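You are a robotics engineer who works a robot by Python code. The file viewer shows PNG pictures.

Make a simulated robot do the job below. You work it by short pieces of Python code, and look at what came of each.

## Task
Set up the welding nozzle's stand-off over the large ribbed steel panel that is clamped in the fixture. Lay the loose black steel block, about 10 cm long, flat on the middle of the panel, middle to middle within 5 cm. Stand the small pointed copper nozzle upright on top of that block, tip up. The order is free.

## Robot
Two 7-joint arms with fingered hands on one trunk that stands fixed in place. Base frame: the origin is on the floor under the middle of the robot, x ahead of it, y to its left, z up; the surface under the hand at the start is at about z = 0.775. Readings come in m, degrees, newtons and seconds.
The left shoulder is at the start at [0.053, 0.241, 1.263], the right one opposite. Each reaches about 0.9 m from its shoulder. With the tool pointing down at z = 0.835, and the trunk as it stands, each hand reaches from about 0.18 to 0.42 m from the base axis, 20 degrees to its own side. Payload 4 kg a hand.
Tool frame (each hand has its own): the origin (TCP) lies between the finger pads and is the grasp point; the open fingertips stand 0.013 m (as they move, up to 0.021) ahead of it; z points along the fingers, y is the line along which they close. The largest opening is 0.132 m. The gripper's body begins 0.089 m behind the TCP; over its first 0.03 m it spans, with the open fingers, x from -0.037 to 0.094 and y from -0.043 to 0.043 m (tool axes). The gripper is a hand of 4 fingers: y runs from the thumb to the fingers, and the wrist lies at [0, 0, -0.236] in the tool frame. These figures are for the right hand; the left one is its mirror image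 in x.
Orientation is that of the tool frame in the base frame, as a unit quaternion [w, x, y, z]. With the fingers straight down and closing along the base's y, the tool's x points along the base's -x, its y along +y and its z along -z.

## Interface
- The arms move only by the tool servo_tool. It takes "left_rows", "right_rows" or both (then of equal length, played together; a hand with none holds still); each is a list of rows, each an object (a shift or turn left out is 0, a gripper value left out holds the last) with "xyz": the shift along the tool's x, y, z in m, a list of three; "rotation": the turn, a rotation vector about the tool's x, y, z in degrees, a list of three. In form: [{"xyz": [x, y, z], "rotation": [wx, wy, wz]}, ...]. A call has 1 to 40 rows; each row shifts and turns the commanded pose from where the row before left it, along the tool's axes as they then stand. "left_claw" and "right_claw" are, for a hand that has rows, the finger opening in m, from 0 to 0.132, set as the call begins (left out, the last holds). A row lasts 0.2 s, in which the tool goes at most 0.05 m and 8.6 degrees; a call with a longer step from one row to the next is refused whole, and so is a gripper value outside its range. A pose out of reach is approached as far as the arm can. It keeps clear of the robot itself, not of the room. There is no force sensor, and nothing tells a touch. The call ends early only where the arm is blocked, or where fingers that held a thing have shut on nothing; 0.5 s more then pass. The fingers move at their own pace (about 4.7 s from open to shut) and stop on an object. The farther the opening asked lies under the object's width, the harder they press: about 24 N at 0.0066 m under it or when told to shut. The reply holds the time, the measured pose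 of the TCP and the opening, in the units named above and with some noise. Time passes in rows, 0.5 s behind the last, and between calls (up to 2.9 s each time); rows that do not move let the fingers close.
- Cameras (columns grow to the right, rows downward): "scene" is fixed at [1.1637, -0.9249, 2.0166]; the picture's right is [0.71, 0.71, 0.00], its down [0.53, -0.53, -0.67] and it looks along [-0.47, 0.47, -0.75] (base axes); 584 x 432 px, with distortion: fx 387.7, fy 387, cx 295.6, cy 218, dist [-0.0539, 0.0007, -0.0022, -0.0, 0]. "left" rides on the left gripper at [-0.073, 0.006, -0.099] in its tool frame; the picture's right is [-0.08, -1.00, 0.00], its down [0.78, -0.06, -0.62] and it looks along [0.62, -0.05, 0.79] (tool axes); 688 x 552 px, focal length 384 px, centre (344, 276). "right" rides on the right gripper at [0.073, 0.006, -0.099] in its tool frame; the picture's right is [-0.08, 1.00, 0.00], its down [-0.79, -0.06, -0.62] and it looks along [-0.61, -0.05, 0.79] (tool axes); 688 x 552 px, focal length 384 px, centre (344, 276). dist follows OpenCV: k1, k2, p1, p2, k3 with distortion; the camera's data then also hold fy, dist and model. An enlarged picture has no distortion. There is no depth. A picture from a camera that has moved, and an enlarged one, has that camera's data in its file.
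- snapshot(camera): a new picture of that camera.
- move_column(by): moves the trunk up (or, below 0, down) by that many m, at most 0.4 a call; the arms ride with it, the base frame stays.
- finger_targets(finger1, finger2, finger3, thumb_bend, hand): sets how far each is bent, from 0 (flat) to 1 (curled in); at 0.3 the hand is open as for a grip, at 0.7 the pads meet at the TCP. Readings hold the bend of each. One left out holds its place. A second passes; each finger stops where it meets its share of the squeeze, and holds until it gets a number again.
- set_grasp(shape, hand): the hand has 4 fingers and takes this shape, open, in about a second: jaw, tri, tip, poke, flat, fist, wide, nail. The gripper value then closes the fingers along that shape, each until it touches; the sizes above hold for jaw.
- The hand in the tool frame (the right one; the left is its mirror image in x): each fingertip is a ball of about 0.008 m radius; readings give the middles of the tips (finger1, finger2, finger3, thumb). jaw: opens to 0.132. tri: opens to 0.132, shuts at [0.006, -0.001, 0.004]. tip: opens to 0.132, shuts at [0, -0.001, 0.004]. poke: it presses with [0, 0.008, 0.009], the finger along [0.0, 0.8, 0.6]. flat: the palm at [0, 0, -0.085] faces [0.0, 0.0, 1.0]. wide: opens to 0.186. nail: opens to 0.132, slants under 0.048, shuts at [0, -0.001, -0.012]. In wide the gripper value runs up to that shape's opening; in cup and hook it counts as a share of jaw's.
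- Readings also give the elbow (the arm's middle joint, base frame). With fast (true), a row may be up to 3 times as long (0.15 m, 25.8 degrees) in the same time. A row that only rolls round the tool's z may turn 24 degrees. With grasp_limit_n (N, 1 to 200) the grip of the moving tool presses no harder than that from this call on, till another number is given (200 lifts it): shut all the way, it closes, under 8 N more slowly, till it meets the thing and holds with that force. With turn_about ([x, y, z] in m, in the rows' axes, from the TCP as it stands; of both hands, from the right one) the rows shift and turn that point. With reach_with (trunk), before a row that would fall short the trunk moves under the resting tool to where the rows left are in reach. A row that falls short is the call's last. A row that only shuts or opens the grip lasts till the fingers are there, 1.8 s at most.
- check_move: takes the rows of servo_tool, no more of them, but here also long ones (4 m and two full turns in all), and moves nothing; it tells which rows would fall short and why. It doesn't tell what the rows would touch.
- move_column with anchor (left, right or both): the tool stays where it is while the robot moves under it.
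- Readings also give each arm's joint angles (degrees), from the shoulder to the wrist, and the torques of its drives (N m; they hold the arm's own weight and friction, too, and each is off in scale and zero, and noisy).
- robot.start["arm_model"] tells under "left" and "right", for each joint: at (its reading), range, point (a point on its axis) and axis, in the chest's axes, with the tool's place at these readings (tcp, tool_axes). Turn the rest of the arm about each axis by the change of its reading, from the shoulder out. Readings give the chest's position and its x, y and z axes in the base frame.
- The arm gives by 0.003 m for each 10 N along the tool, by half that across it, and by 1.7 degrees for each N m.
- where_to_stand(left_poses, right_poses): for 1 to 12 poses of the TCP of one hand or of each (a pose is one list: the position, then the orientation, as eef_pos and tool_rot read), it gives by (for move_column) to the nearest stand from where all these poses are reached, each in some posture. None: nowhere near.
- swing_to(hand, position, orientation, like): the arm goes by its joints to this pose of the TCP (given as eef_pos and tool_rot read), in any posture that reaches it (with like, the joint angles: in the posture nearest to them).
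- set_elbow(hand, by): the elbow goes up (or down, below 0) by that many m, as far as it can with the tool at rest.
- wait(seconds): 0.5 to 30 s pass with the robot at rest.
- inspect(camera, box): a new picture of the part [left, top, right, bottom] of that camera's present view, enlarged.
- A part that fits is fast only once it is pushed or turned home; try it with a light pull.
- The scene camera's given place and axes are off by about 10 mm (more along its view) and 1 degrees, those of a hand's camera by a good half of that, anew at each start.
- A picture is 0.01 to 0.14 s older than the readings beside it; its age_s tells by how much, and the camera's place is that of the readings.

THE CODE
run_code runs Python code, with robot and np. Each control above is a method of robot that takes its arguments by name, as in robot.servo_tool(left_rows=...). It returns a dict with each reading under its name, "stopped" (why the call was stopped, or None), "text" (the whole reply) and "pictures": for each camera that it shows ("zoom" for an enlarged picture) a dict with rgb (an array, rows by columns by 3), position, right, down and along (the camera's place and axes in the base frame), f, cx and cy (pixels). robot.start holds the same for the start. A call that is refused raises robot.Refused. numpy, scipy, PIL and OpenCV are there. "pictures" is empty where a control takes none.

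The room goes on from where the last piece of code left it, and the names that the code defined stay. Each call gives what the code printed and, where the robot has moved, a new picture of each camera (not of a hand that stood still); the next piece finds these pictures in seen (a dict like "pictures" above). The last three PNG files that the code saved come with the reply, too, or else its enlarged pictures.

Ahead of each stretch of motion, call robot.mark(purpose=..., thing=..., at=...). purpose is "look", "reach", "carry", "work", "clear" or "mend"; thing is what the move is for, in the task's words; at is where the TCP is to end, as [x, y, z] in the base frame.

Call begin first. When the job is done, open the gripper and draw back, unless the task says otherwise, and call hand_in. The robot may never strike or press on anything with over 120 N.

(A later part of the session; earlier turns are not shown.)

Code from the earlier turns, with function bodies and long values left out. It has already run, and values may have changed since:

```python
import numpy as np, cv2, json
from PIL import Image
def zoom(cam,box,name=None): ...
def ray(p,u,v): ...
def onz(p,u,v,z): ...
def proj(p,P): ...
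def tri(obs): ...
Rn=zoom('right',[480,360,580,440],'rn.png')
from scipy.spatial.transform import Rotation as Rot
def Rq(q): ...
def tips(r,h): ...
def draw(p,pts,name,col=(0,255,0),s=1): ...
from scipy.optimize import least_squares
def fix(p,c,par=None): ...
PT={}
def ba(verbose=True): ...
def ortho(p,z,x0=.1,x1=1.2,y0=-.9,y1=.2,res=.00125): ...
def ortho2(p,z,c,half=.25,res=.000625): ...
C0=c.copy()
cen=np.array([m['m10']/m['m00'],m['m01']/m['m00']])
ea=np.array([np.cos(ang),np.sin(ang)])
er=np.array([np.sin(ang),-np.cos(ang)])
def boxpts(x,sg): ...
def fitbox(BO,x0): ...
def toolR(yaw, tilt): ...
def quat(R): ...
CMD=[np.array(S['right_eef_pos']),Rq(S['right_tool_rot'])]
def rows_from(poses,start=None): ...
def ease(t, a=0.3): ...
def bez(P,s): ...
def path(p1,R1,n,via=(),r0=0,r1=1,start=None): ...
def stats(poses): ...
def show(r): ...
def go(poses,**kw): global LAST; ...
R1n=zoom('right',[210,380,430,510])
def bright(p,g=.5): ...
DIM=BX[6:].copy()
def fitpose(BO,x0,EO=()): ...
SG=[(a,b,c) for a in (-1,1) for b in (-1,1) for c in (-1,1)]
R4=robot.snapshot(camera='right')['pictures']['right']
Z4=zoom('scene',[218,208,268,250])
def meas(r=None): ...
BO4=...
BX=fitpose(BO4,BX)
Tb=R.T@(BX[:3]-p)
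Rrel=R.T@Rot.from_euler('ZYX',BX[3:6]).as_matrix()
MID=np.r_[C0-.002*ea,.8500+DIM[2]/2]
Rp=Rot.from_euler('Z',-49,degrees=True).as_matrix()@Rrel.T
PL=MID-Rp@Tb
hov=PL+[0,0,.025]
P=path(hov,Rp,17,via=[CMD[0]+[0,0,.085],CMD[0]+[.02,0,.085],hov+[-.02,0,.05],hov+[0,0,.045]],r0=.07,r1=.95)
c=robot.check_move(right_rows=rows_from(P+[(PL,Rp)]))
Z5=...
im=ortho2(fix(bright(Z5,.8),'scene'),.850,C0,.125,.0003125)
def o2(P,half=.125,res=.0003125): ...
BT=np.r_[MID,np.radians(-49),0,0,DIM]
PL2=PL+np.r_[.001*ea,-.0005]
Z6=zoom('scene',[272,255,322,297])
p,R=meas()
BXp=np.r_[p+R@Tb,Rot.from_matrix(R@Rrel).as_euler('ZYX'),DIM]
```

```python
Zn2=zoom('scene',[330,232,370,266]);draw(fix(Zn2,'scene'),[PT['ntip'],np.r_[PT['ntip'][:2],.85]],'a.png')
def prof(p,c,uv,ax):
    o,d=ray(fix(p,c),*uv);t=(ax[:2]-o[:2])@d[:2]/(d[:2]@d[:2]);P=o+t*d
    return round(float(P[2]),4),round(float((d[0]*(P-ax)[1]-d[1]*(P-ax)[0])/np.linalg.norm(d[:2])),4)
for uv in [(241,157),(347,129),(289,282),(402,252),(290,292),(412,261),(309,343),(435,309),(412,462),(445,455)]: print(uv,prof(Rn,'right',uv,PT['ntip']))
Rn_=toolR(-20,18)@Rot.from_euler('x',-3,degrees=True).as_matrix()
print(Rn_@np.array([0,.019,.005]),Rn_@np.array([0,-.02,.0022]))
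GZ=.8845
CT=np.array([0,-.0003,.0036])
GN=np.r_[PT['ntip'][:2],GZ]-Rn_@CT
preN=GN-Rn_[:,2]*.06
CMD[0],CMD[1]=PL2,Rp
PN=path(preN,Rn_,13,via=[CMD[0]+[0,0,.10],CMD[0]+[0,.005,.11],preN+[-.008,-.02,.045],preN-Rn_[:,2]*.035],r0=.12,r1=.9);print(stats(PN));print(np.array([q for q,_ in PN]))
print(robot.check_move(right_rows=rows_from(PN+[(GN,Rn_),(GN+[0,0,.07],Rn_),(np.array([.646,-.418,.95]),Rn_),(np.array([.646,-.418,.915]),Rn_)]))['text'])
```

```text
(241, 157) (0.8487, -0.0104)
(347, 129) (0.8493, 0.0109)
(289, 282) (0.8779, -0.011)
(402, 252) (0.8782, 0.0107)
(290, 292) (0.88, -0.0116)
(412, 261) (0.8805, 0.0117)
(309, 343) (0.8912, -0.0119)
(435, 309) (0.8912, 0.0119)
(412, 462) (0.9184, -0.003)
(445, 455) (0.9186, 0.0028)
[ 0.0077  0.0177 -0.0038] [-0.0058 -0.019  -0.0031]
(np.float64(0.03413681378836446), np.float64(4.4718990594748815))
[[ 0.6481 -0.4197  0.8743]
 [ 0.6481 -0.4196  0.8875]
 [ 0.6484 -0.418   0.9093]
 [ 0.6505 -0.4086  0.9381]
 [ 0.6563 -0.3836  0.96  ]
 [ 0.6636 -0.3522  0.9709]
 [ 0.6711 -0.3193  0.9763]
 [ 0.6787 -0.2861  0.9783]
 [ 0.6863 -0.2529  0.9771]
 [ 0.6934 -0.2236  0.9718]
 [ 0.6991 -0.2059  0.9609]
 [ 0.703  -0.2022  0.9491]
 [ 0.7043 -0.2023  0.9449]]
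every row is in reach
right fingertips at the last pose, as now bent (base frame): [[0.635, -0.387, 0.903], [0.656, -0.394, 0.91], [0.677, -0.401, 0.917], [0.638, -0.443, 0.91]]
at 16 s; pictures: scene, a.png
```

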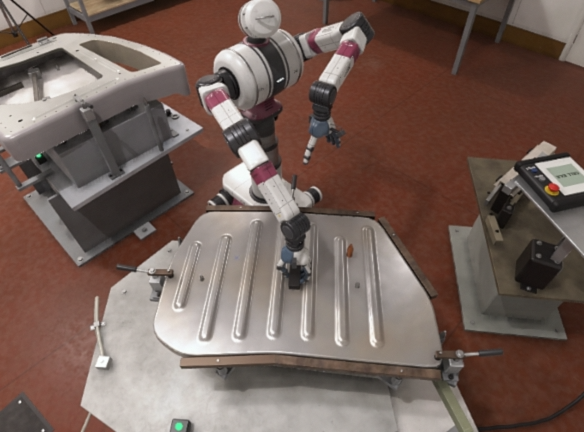

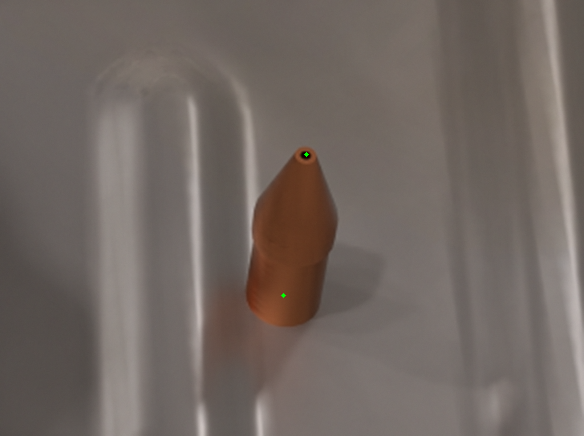

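```python
robot.mark(purpose='clear',thing='black steel block',at=PL2.tolist())
r=go([(PL2,Rp)],right_claw=.056)
if not r['stopped'] and r['right_opening']>.05:
    robot.mark(purpose='reach',thing='copper nozzle',at=GN.tolist())
    r=go(PN)
    R7=robot.snapshot(camera='right')['pictures']['right']
    N0=PT['ntip'].copy();NB=np.r_[N0[:2],.849]
    R7n=zoom('right',[190,60,490,300]);draw(fix(R7n,'right'),[N0,NB],'a.png');print(proj(fix(R7n,'right'),N0),proj(fix(R7n,'right'),NB))
    Z7=zoom('scene',[315,205,385,270]);draw(fix(Z7,'scene'),[N0,NB]+list(tips(LAST,'right')),'b.png');print(proj(fix(Z7,'scene'),N0))
    Z7b=zoom('scene',[272,255,322,297]);draw(fix(bright(Z7b,.7),'scene'),[boxpts(BXp,s) for s in SG],'c.png')
```

```text
t 17.9 stopped None
pos [0.648, -0.4197, 0.8686] cmd [ 0.6481 -0.4197  0.87  ] rot err [-0.1027  0.0755  0.2524]
right_opening 0.0549
right_shape jaw
right_bend [0.54, 0.53, 0.53, 0.53]
right_fingertips [[0.023, 0.0347, 0.0054], [0.0005, 0.0357, 0.005], [-0.023, 0.0347, 0.0064], [0.0008, -0.0369, 0.0027]]
right_joint angles [99.8, 22.0, 13.8, 51.0, -30.1, -46.4, -41.4]
right_joint torques [19.7, -0.18, 2.64, -4.28, -0.1, 0.02, -0.09]
right_elbow [0.3783, -0.3642, 1.2851]
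chest position [0.033, 0.0001, 1.2643]
left_eef_pos [0.4527, -0.0817, 1.1131]
t 20.8 stopped None
pos [0.7055, -0.2025, 0.9424] cmd [ 0.7043 -0.2023  0.9449] rot err [0.0254 0.4126 0.0584]
right_opening 0.055
right_shape jaw
right_bend [0.53, 0.53, 0.53, 0.53]
right_fingertips [[0.0242, 0.0353, 0.0051], [0.0005, 0.0357, 0.005], [-0.023, 0.0347, 0.0064], [0.0008, -0.0369, 0.0027]]
right_joint angles [110.5, 4.2, 17.3, 64.1, -38.8, -34.4, -41.0]
right_joint torques [21.35, 0.89, 3.23, -4.63, -0.17, 0.21, -0.09]
right_elbow [0.387, -0.254, 1.3545]
chest position [0.0332, -0.0, 1.2641]
left_eef_pos [0.4528, -0.0818, 1.1132]
[369.5604 376.1228] [342.1405 119.6906]
[299.1386 261.3236]
at 21 s; pictures: scene, right, a.png, b.png, c.png
```

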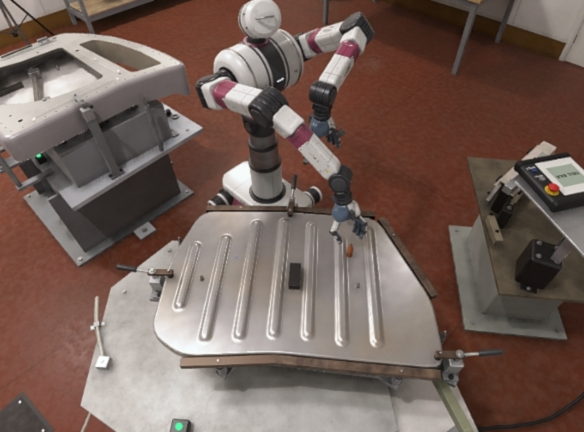

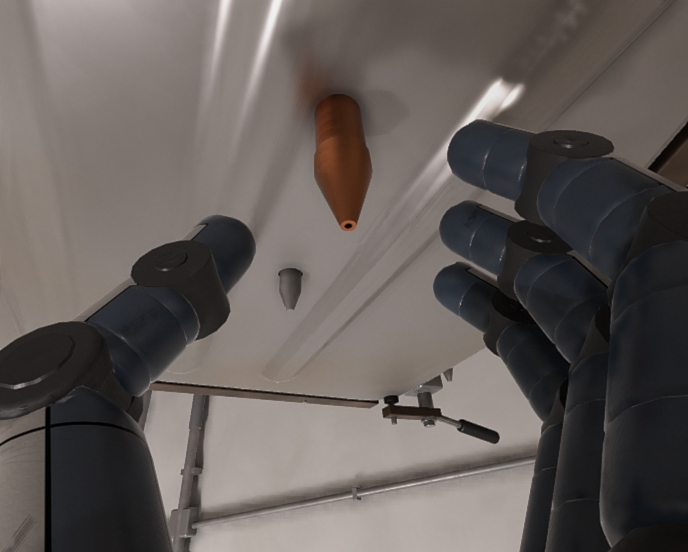

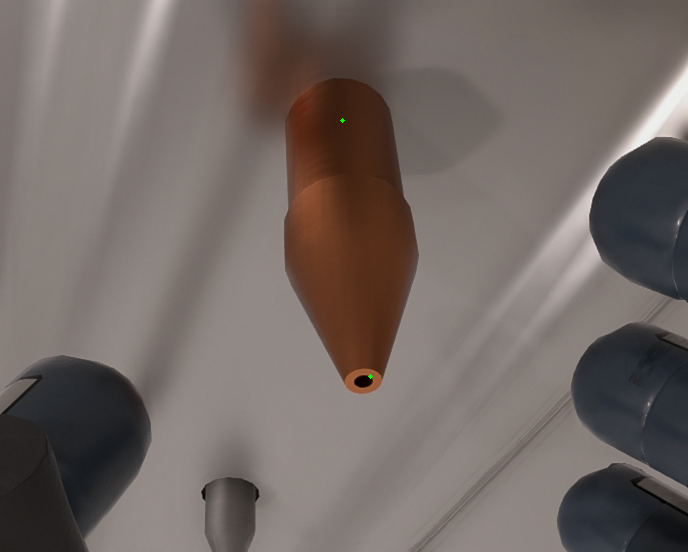

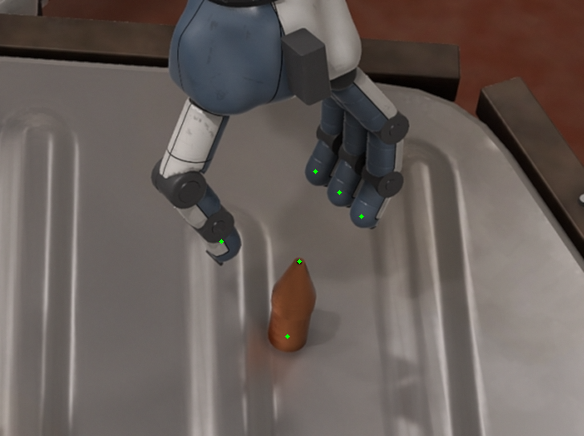

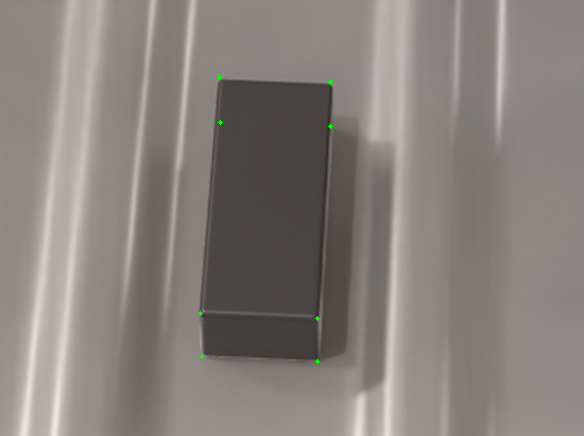

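```python
Nt,e=tri([(fix(R7n,'right'),363.5,381),(fix(Z7,'scene'),299,261.5),(fix(Rn,'right'),429,458),(fix(R1n,'right'),616,319)]);print(Nt,e)
CMD[0],CMD[1]=meas()
GN=np.r_[Nt[:2],GZ]-Rn_@CT
robot.mark(purpose='reach',thing='copper nozzle',at=GN.tolist())
r=go(path(GN,Rn_,7,via=[GN+[-.002,0,.03]]),right_claw=.048)
R8n=zoom('right',[170,90,530,380]);draw(fix(R8n,'right'),[Nt,np.r_[Nt[:2],.849],np.r_[Nt[:2],GZ]]+list(tips(LAST,'right')),'a.png');print(proj(fix(R8n,'right'),Nt))
Z8=zoom('scene',[322,222,378,268]);draw(fix(Z8,'scene'),[Nt,np.r_[Nt[:2],.849]]+list(tips(LAST,'right')),'b.png')
p,R=meas();print(R.T@(np.r_[Nt[:2],GZ]-p))
```

```text
[ 0.7234 -0.2064  0.9186] [0.0008891637519627588, 0.0004788867049099285, 0.00010657133471518319, 0.0009003349595233023]
t 22.6 stopped None
pos [0.7212, -0.2061, 0.8894] cmd [ 0.7224 -0.2059  0.8879] rot err [ 0.059  -0.1823 -0.0531]
right_opening 0.0475
right_shape jaw
right_bend [0.56, 0.56, 0.56, 0.56]
right_fingertips [[0.0228, 0.0303, 0.0048], [-0.0005, 0.0313, 0.0046], [-0.0217, 0.032, 0.0051], [-0.0003, -0.0333, 0.0043]]
right_joint angles [101.2, 3.5, 17.7, 54.1, -38.6, -33.8, -43.3]
right_joint torques [21.42, 0.03, 2.75, -4.78, -0.13, 0.23, -0.05]
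right_elbow [0.3948, -0.2507, 1.2975]
chest position [0.0332, 0.0001, 1.2641]
left_eef_pos [0.4528, -0.0817, 1.1132]
[362.4278 476.9473]
[-0.0006  0.0002  0.0054]
at 23 s; pictures: scene, right, a.png, b.png
```

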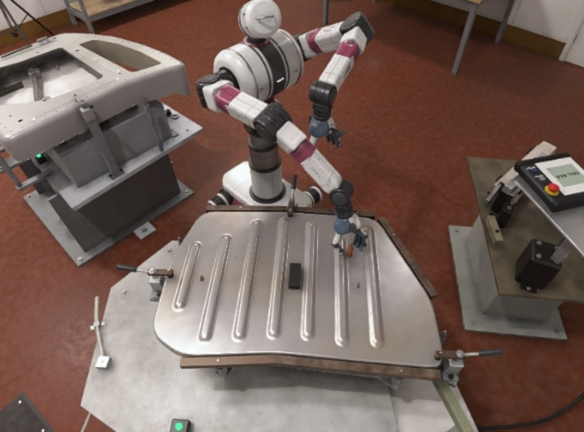

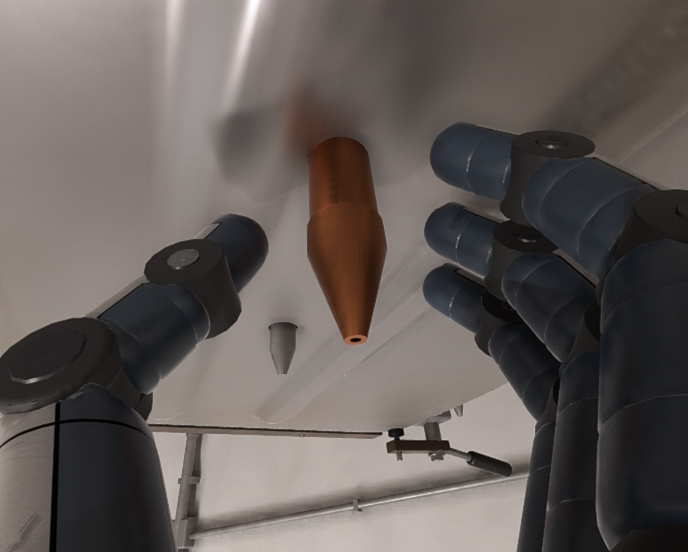

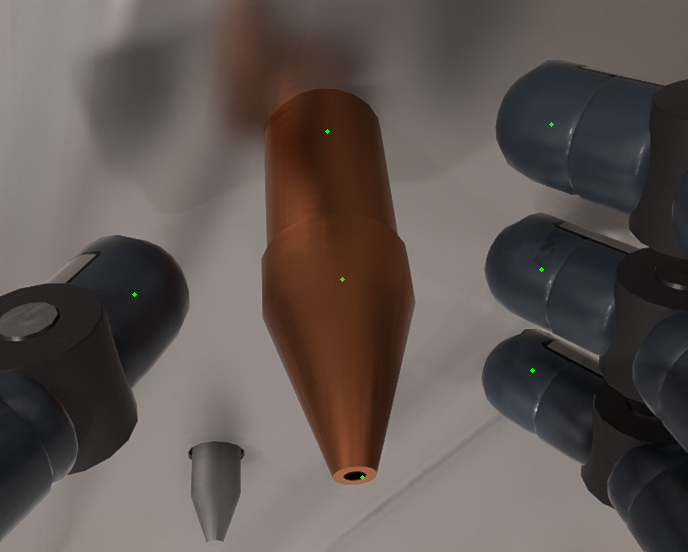

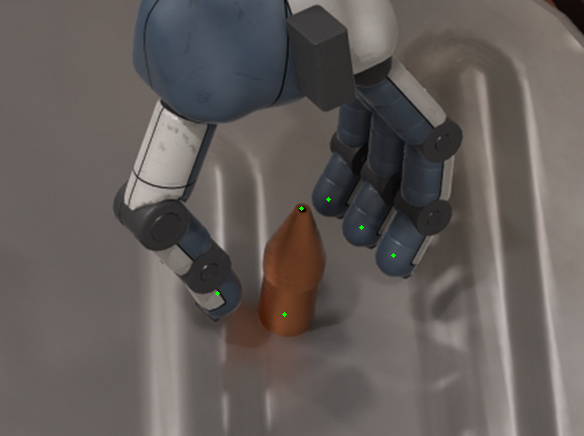

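```python
r=go([(GN,Rn_)],right_claw=.015,grasp_limit_n=16)
R9n=zoom('right',[170,90,530,380]);draw(fix(R9n,'right'),[Nt,np.r_[Nt[:2],.849],np.r_[Nt[:2],GZ]]+list(tips(LAST,'right')),'a.png');print(proj(fix(R9n,'right'),Nt))
Z9=zoom('scene',[322,222,378,268]);draw(fix(Z9,'scene'),[Nt,np.r_[Nt[:2],.849]]+list(tips(LAST,'right')),'b.png')
p,R=meas();print(R.T@(np.r_[Nt[:2],GZ]-p));GRIP=(p,R)
```

```text
t 24.1 stopped None
pos [0.721, -0.2064, 0.8893] cmd [ 0.7224 -0.2059  0.8879] rot err [ 0.0782 -0.0709 -0.0533]
right_opening 0.0167
right_shape jaw
right_bend [0.7, 0.61, 0.71, 0.66]
right_fingertips [[0.0228, 0.0105, 0.0023], [0.0002, 0.0221, 0.0059], [-0.0225, 0.0073, 0.0021], [-0.0002, -0.0132, 0.0022]]
right_joint angles [101.3, 3.5, 17.6, 54.2, -38.6, -33.8, -43.3]
right_joint torques [21.61, 0.26, 3.2, -4.81, -0.09, 0.22, -0.09]
right_elbow [0.3948, -0.2507, 1.2975]
chest position [0.0332, -0.0, 1.2641]
left_eef_pos [0.4528, -0.0818, 1.1131]
[364.9499 477.589 ]
[-0.0007  0.0005  0.0053]
at 24 s; pictures: scene, right, a.png, b.png
```

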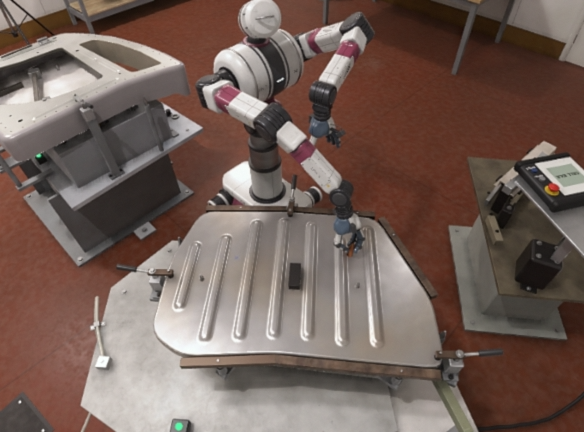

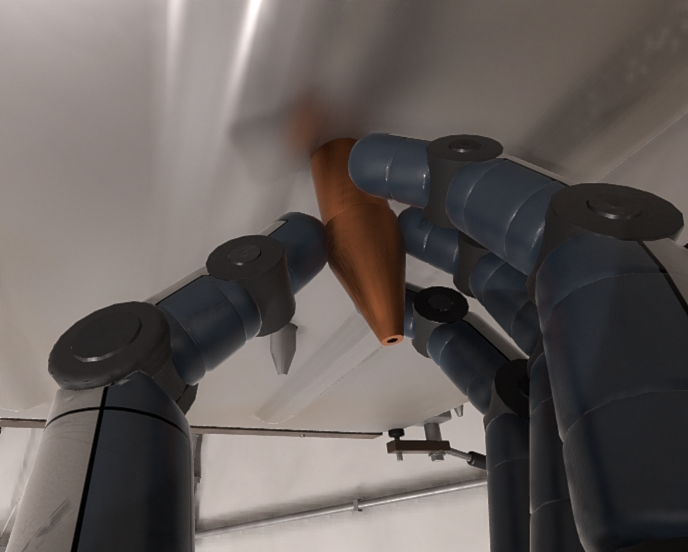

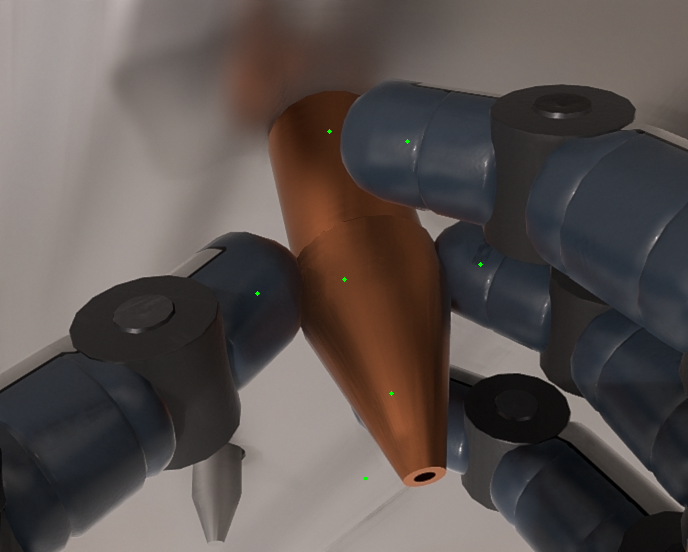

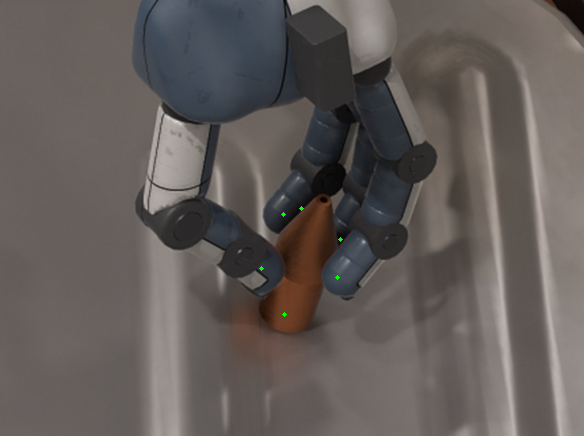

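```python
NH=.0695
def fitnoz(tipobs,edges,x0):
    def un(x):
        a=np.array([x[3],x[4],1.]);a/=np.linalg.norm(a);return x[:3],a
    def res(x):
        T,a=un(x);r=[]
        for c,p,u,v in tipobs:
            q=fix(p,c);r+=list((proj(q,T)-[u,v])*((T-q['position'])@q['along'])/q['f']*1000)
        for c,p,u,v,rad,(tu,tv) in edges:
            q=fix(p,c);o,d=ray(q,u,v);_,dt=ray(q,tu,tv);Tc=o+dt*((T-o)@dt);n=np.cross(d,a);r.append(3*(abs((Tc-o)@n)/np.linalg.norm(n)-rad)*1000)
        return r
    o=least_squares(res,x0,x_scale=.01);T,a=un(o.x);print('tip',T,'axis',a,'tilt',np.degrees(np.arccos(a[2])),'base',T-a*NH,np.round(o.fun,1));return T,a
print('before');fitnoz([('right',R8n,355,475),('scene',Z8,302,208.5)],[('right',R8n,266,160,.0107,(355,475)),('right',R8n,385,150,.0107,(355,475)),('scene',Z8,258,312,.0107,(302,208.5)),('scene',Z8,313,317,.0107,(302,208.5))],np.r_[Nt,0,0])
print('gripped');T9,a9=fitnoz([('right',R9n,425,476),('scene',Z9,324,199)],[('right',R9n,270,150,.0107,(425,476)),('right',R9n,284,235,.0107,(425,476)),('scene',Z9,260,310,.0107,(324,199)),('scene',Z9,316,313,.0107,(324,199))],np.r_[Nt,0,0])
TOP=np.r_[BXp[:2],.8775]
robot.mark(purpose='carry',thing='copper nozzle',at=(GN+np.r_[TOP[:2]-Nt[:2],.028]).tolist())
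r=go(path(GN+[0,0,.02],Rn_,4))
R10n=zoom('right',[170,90,530,380],'a.png')
Z10=zoom('scene',[322,222,378,268],'b.png')
```

```text
before
tip [ 0.7234 -0.2069  0.9184] axis [-0.0017 -0.004   1.    ] tilt 0.24559661465763682 base [ 0.7235 -0.2066  0.8489] [ 0.5  0.1 -0.5  0.2  0.2  0.1  0.   0.1]
gripped
tip [ 0.7268 -0.1984  0.9192] axis [0.0368 0.1235 0.9917] tilt 7.401600470846299 base [ 0.7242 -0.207   0.8503] [ 0.7  0.2 -0.8  0.2 -1.1  1.7 -0.5 -0.6]
t 25.4 stopped None
pos [0.7222, -0.2073, 0.909] cmd [ 0.7224 -0.2059  0.9079] rot err [-0.1266 -0.0327 -0.2011]
right_opening 0.0156
right_shape jaw
right_bend [0.67, 0.63, 0.67, 0.66]
right_fingertips [[0.0233, 0.0137, 0.0038], [-0.0008, 0.0193, 0.006], [-0.0231, 0.0134, 0.0049], [-0.0004, -0.0187, 0.0044]]
right_joint angles [103.9, 3.8, 17.7, 56.1, -38.3, -34.6, -43.4]
right_joint torques [22.41, 0.81, 3.38, -5.12, -0.11, 0.13, -0.14]
right_elbow [0.3947, -0.2533, 1.3106]
chest position [0.0334, -0.0, 1.2641]
left_eef_pos [0.453, -0.0818, 1.113]
at 25 s; pictures: scene, right, a.png, b.png
```

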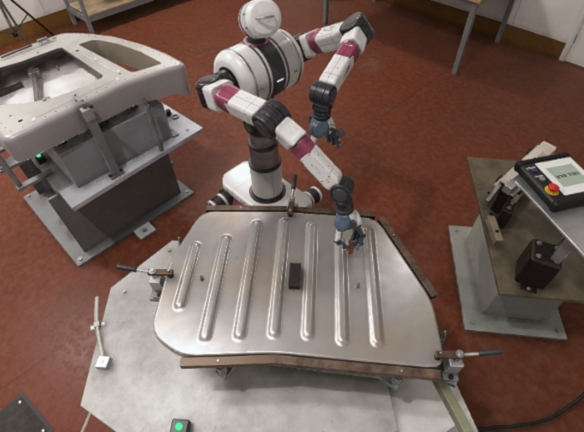

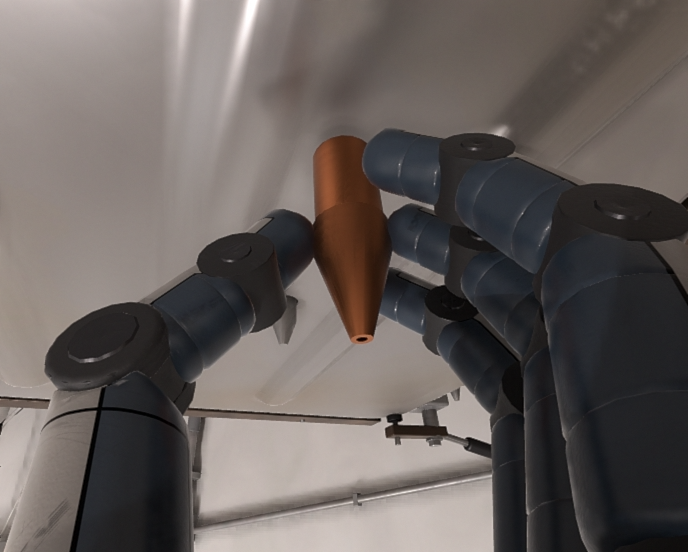

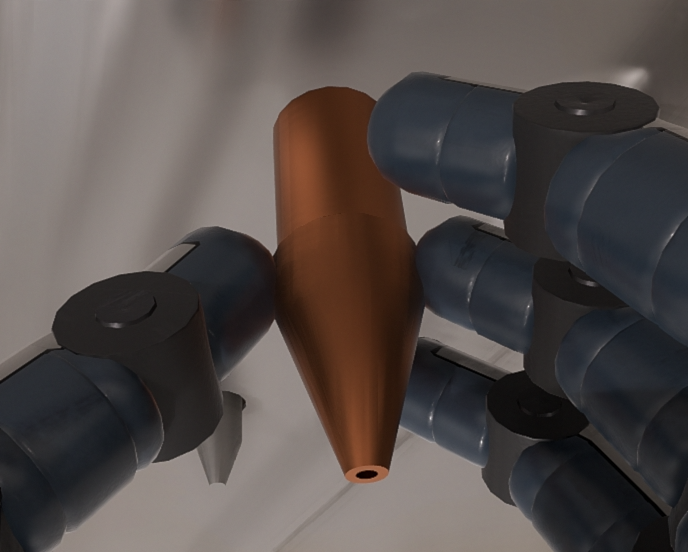

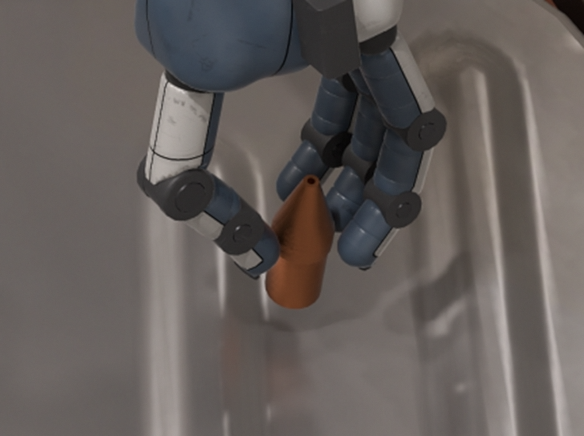

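```python
T10,a10=fitnoz([('right',R10n,367,474),('scene',Z10,311.5,181)],[('right',R10n,274,150,.0107,(367,474)),('right',R10n,403,210,.0107,(367,474)),('right',R10n,276,230,.0107,(367,474)),('scene',Z10,265,286,.0107,(311.5,181)),('scene',Z10,321,290,.0107,(311.5,181))],np.r_[Nt,0,0])
BXf=fitpose([('scene',Z7b,219,79,(-1,-1,1)),('scene',Z7b,333,83,(-1,1,1)),('scene',Z7b,202,312,(1,-1,1)),('scene',Z7b,319,316,(1,1,1)),('scene',Z7b,203,356,(1,-1,-1)),('scene',Z7b,318,360,(1,1,-1))],BXp)
p,R=meas();Bn=R.T@(T10-a10*NH-p);print(Bn)
CMD[0],CMD[1]=meas()
PN2=TOP-Rn_@Bn;hov=PN2+[0,0,.014]
P=path(hov,Rn_,15,via=[CMD[0]+[0,0,.05],CMD[0]+[-.008,-.02,.055],hov+[.008,.02,.035],hov+[0,0,.03]]);print(stats(P));print(np.array([q for q,_ in P]))
robot.mark(purpose='carry',thing='copper nozzle',at=PN2.tolist())
r=go(P)
R11=robot.snapshot(camera='right')['pictures']['right'];draw(fix(bright(R11,.7),'right'),[boxpts(BXp,s) for s in SG]+[TOP],'c.png')
R11n=zoom('right',[170,90,530,380],'a.png')
Z11=zoom('scene',[268,246,324,292]);draw(fix(bright(Z11,.8),'scene'),[boxpts(BXp,s) for s in SG]+[TOP],'b.png')
```

```text
tip [ 0.7251 -0.2064  0.9372] axis [ 0.008  -0.0016  1.    ] tilt 0.46485460001903034 base [ 0.7245 -0.2063  0.8677] [ 0.5  0.1 -0.6 -0.2  0.   0.6  0.8  0.1  0.2]
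[ 0.6487 -0.4194  0.8665] [-48.7363  -1.2646  -0.2205] [ 0.3 -0.2 -0.4  0.1 -0.1 -0.2 -0.1  0.1  0.1 -0.1  0.2  0.3]
[ 0.0111 -0.0003  0.0399]
(np.float64(0.02539361947247588), np.float64(0.022843712112401375))
[[ 0.7222 -0.2073  0.9118]
 [ 0.722  -0.2079  0.9203]
 [ 0.7204 -0.2122  0.9335]
 [ 0.7152 -0.2261  0.9461]
 [ 0.7073 -0.2481  0.954 ]
 [ 0.6987 -0.2716  0.9582]
 [ 0.6902 -0.2954  0.9606]
 [ 0.6815 -0.3193  0.9617]
 [ 0.6729 -0.3431  0.9618]
 [ 0.6643 -0.367   0.9608]
 [ 0.6559 -0.39    0.9579]
 [ 0.6494 -0.4079  0.9526]
 [ 0.6457 -0.4179  0.9438]
 [ 0.645  -0.4199  0.9357]
 [ 0.6449 -0.42    0.9328]]
t 28.9 stopped None
pos [0.6445, -0.4215, 0.9309] cmd [ 0.6449 -0.42    0.9328] rot err [-0.1266 -0.0327 -0.2011]
right_opening 0.0154
right_shape jaw
right_bend [0.67, 0.63, 0.68, 0.65]
right_fingertips [[0.0226, 0.0128, 0.0043], [-0.0008, 0.0193, 0.006], [-0.0223, 0.0117, 0.0054], [-0.0004, -0.0187, 0.0044]]
right_joint angles [117.1, 30.1, 11.2, 77.2, -45.7, -25.7, -57.1]
right_joint torques [19.12, -2.64, 4.25, -4.36, -0.1, 0.24, -0.11]
right_elbow [0.3348, -0.4075, 1.3731]
chest position [0.0332, -0.0, 1.2642]
left_eef_pos [0.4529, -0.0818, 1.1131]
at 29 s; pictures: scene, right, c.png, a.png, b.png
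```

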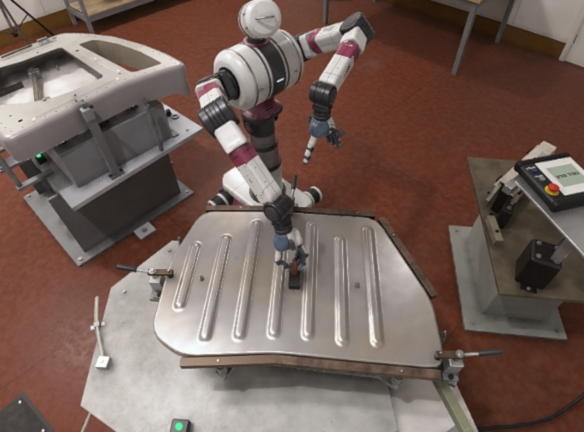

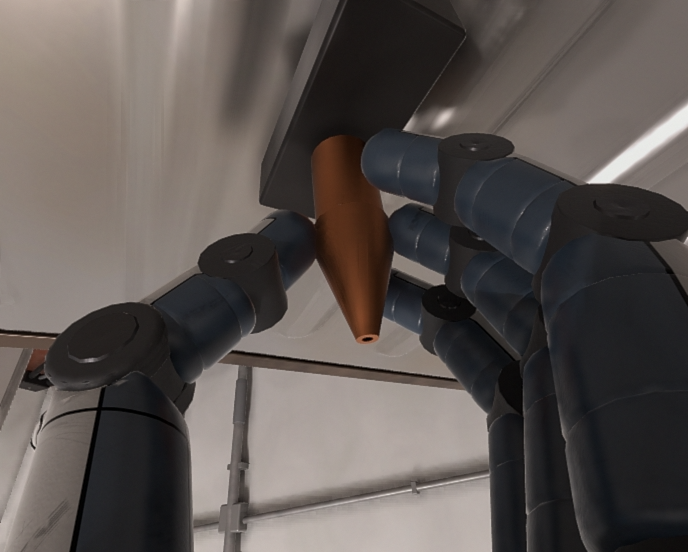

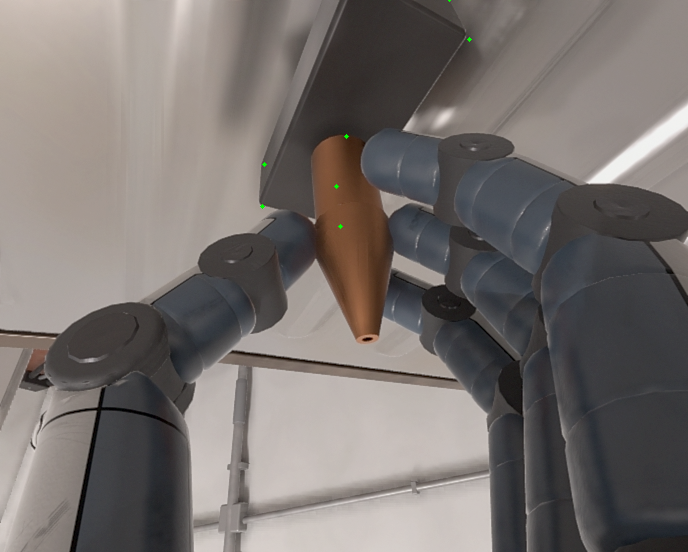

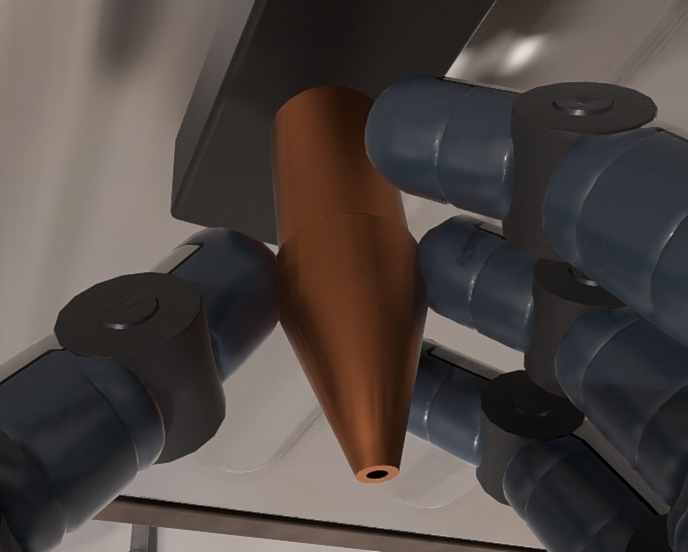

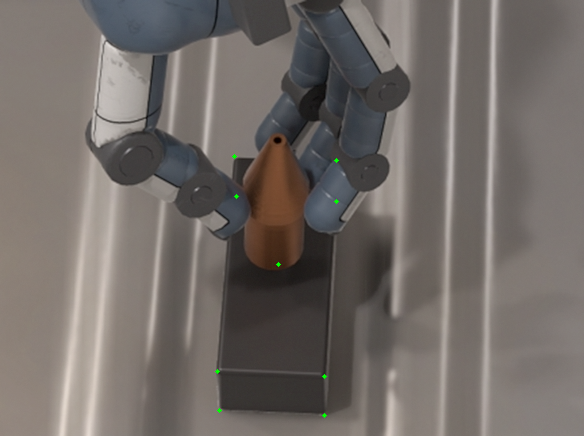

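```python
tp=(377.5,474);ts=(277,140)
T11,a11=fitnoz([('right',R11n,*tp),('scene',Z11,*ts)],[('right',R11n,272.5,150,.0107,tp),('right',R11n,405,215,.0107,tp),('right',R11n,277,230,.0107,tp),('scene',Z11,244.5,245,.0107,ts),('scene',Z11,303,248,.0107,ts)],np.r_[TOP+[0,0,.08],0,0])
BXf=fitpose([('scene',Z7b,219,79,(-1,-1,1)),('scene',Z7b,333,83,(-1,1,1)),('scene',Z7b,202,312,(1,-1,1)),('scene',Z7b,319,316,(1,1,1)),('scene',Z7b,203,356,(1,-1,-1)),('scene',Z7b,318,360,(1,1,-1)),('right',R11,468,34,(-1,1,1)),('right',R11n,170,218,(1,-1,1)),('right',R11n,175,141,(1,-1,-1))],BXp)
print('top',BXf[2]+DIM[2]/2)
```

```text
tip [ 0.6479 -0.4193  0.9607] axis [0.0225 0.0222 0.9995] tilt 1.8110580627770965 base [ 0.6463 -0.4208  0.8912] [ 0.4 -0.  -0.7 -0.4  0.   0.8  1.1  0.1  0.4]
[ 0.6471 -0.4186  0.8637] [-49.0607  -1.1837  -0.045 ] [ 0.1 -0.  -0.7  0.3 -0.8 -0.2 -0.9  0.2 -0.5 -0.1 -0.5  0.3  0.3  0.2
  1.5  0.2  1.5  0.1]
top 0.8775229153378654
at 29 s; pictures: none, as the robot has not moved
```

```python
CMD[0],CMD[1]=meas();p,R=meas()
B11=T11-a11*NH
dR=Rot.from_rotvec(.8*np.cross(a11,[0,0,1])).as_matrix()
Rf_=dR@R;Pf=np.r_[BXf[:2],.8773]-dR@(B11-p);print(Pf)
robot.mark(purpose='carry',thing='copper nozzle',at=Pf.tolist())
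r=go(path(Pf,Rf_,5))
R12n=zoom('right',[170,90,530,380]);Image.fromarray(bright(R12n,.7)['rgb']).save('a.png')
Z12=zoom('scene',[268,246,324,292]);Image.fromarray(bright(Z12,.7)['rgb']).save('b.png')
```

```text
[ 0.6446 -0.42    0.9169]
t 30.4 stopped None
pos [0.6454, -0.4188, 0.9194] cmd [ 0.6446 -0.42    0.9169] rot err [ 0.2187 -0.1322  0.5553]
right_opening 0.0161
right_shape jaw
right_bend [0.66, 0.63, 0.67, 0.65]
right_fingertips [[0.0231, 0.0151, 0.0054], [-0.0008, 0.0193, 0.006], [-0.023, 0.0142, 0.0054], [-0.0001, -0.0194, 0.0041]]
right_joint angles [115.4, 30.8, 11.9, 77.1, -45.8, -23.3, -57.5]
right_joint torques [19.08, -3.09, 4.21, -3.93, -0.14, 0.3, -0.09]
right_elbow [0.3351, -0.4129, 1.3617]
chest position [0.0332, -0.0001, 1.2641]
left_eef_pos [0.4529, -0.0818, 1.1131]
at 30 s; pictures: scene, right, a.png, b.png
```

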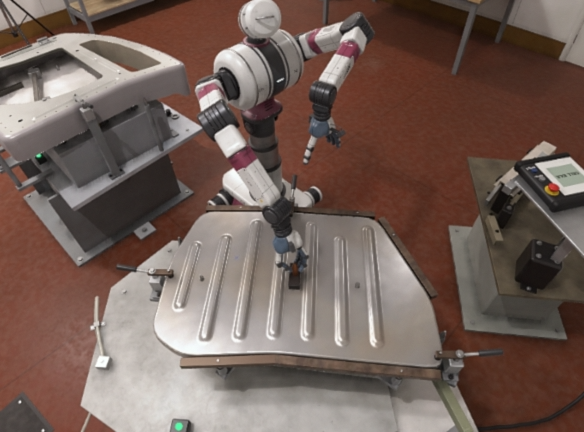

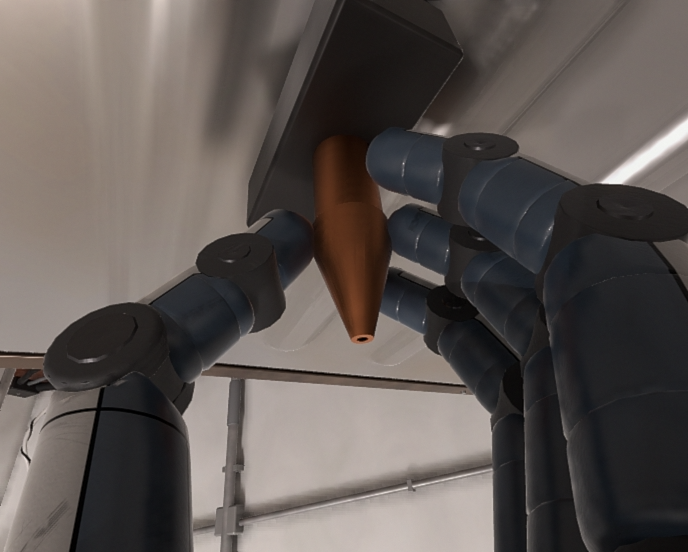

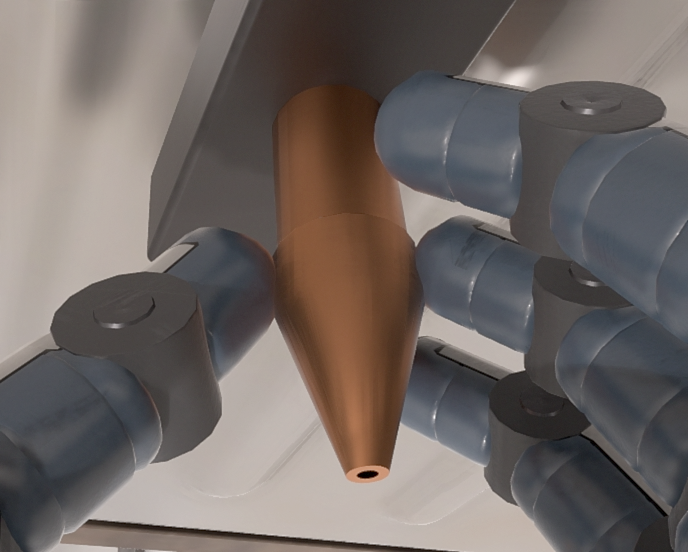

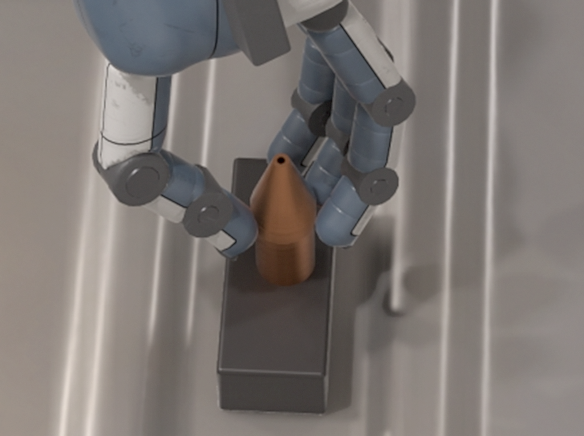

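```python
tp=(368,474);ts=(281,160)
T12,a12=fitnoz([('right',R12n,*tp),('scene',Z12,*ts)],[('right',R12n,273.5,150,.0107,tp),('right',R12n,404,215,.0107,tp),('right',R12n,276,230,.0107,tp),('scene',Z12,256,260,.0107,ts),('scene',Z12,314.5,262,.0107,ts)],np.r_[TOP+[0,0,.07],0,0])
B12=T12-a12*NH;print((B12-BXf[:3])[:2]@ea,(B12-BXf[:3])[:2]@er)
```

```text
tip [ 0.6487 -0.4186  0.9474] axis [ 0.0164 -0.0305  0.9994] tilt 1.9867953222277732 base [ 0.6476 -0.4165  0.8779] [ 0.8  0.1 -0.8  0.1 -0.1  0.3  0.7  0.4  0.5]
0.0017177500412865294 -0.0012986751031250068
at 30 s; pictures: none, as the robot has not moved
```

```python
robot.mark(purpose='clear',thing='copper nozzle',at=Pf.tolist())
r=go([(Pf,Rf_)],right_claw=.056)
Z13=zoom('scene',[268,246,324,292]);Image.fromarray(bright(Z13,.7)['rgb']).save('b.png')
```

```text
t 31.8 stopped None
pos [0.6452, -0.4185, 0.9193] cmd [ 0.6446 -0.42    0.9169] rot err [ 0.2187 -0.1322  0.5553]
right_opening 0.0554
right_shape jaw
right_bend [0.54, 0.53, 0.54, 0.53]
right_fingertips [[0.0224, 0.0346, 0.0052], [0.0006, 0.0362, 0.0053], [-0.0228, 0.0353, 0.0048], [0.0, -0.0368, 0.0047]]
right_joint angles [115.4, 30.8, 11.9, 77.1, -45.8, -23.3, -57.5]
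right_joint torques [17.97, -2.53, 4.35, -3.87, -0.07, 0.21, -0.1]
right_elbow [0.3351, -0.4129, 1.3617]
chest position [0.0331, -0.0, 1.2642]
left_eef_pos [0.4529, -0.0818, 1.1131]
at 32 s; pictures: scene, right, b.png
```

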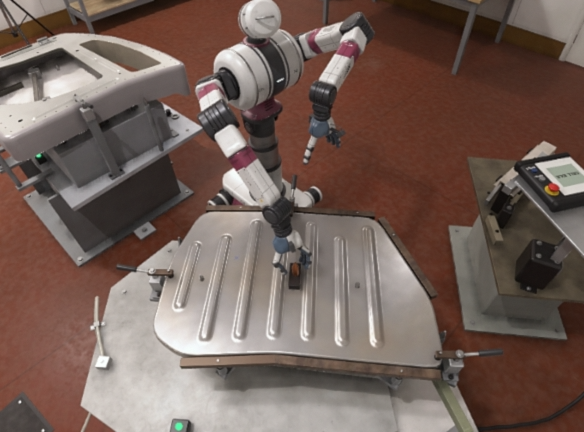

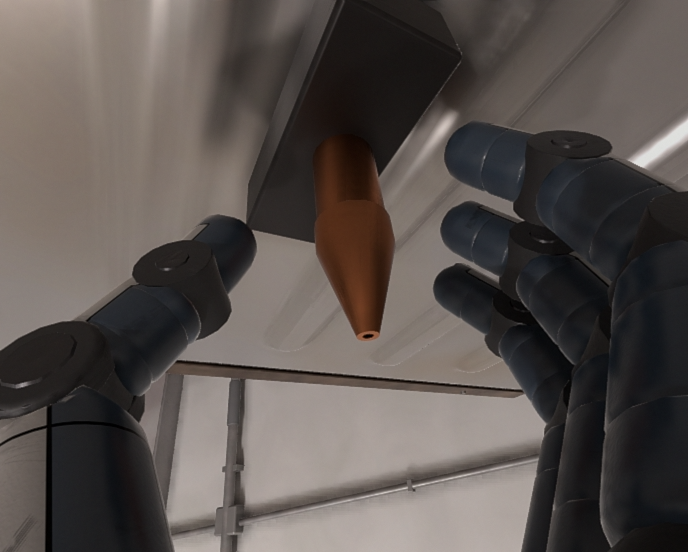

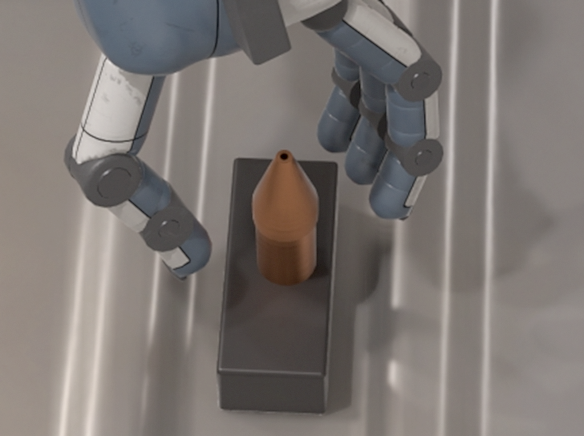

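```python
END=Pf+[-.085,.0,.145]
P=path(END,Rf_,9,via=[Pf+[-.012,.004,.085]]);print(stats(P))
c=robot.check_move(right_rows=rows_from(P));print(c['text'])
if 'every row is in reach' in c['text']:
    robot.mark(purpose='clear',thing='copper nozzle',at=END.tolist())
    r=go(P,right_claw=.11)
Z14=zoom('scene',[268,246,324,292]);Image.fromarray(bright(Z14,.7)['rgb']).save('a.png')
Z15=zoom('scene',[130,170,470,420]);im=ortho2(fix(Z15,'scene'),.8495,C0,.6,.0015);cv2.circle(im,(400,400),33,(0,255,0),1);Image.fromarray(im).save('b.png')
print('block to outline middle',np.linalg.norm(BXf[:2]-C0),'to centroid',np.linalg.norm(BXf[:2]-cen))
```

```text
(np.float64(0.02733013393169564), np.float64(4.608450789459149e-15))
every row is in reach
right fingertips at the last pose, as now bent (base frame): [[0.552, -0.378, 1.053], [0.573, -0.385, 1.061], [0.593, -0.393, 1.068], [0.549, -0.454, 1.056]]
t 34.1 stopped None
pos [0.5598, -0.4199, 1.0618] cmd [ 0.5596 -0.42    1.0619] rot err [ 0.2187 -0.1322  0.5553]
right_opening 0.1095
right_shape jaw
right_bend [0.37, 0.37, 0.37, 0.37]
right_fingertips [[0.0228, 0.0629, 0.0047], [-0.0003, 0.0628, 0.0045], [-0.0232, 0.0633, 0.0047], [-0.0002, -0.0654, 0.0031]]
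right_joint angles [147.6, 33.2, -0.7, 102.4, -48.9, -28.0, -53.7]
right_joint torques [13.88, -6.64, 5.29, -4.27, 0.01, 0.14, -0.13]
right_elbow [0.2379, -0.4286, 1.4851]
chest position [0.0337, -0.0005, 1.2635]
left_eef_pos [0.4529, -0.0818, 1.1129]
block to outline middle 0.0017582007952850918 to centroid 0.013659609447421043
at 34 s; pictures: scene, right, a.png, b.png
```

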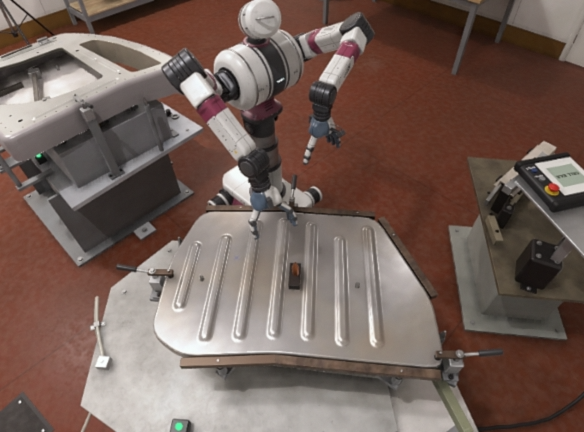

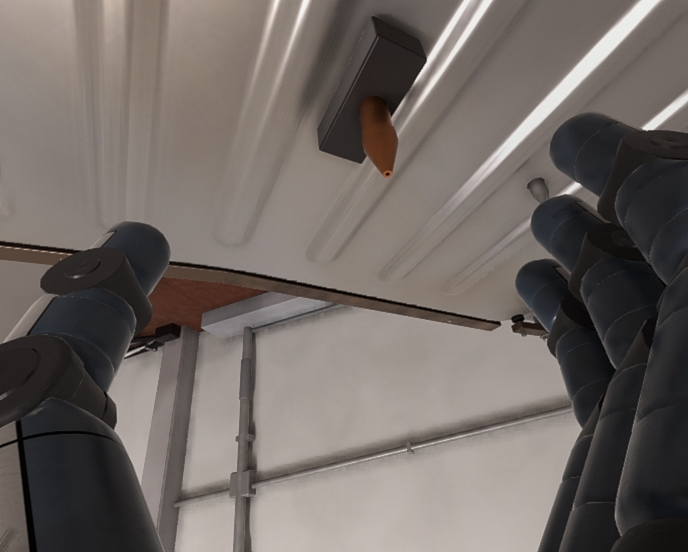

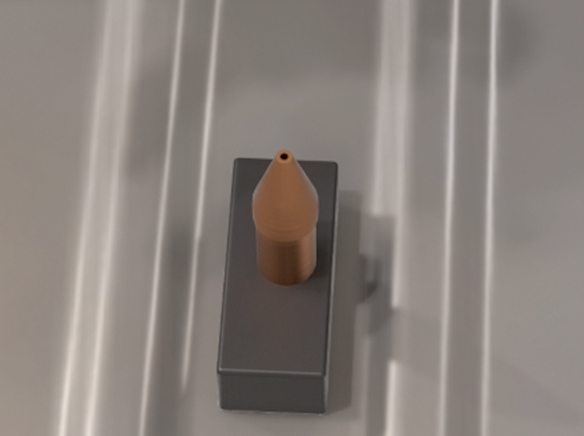

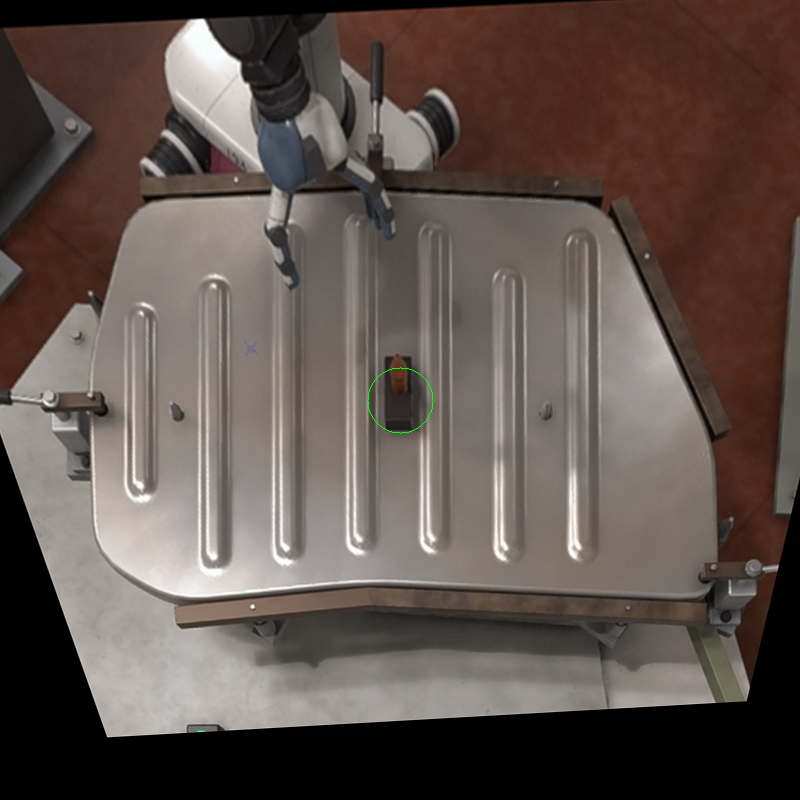

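Request:
hand_in()

```text
Handed in.
```

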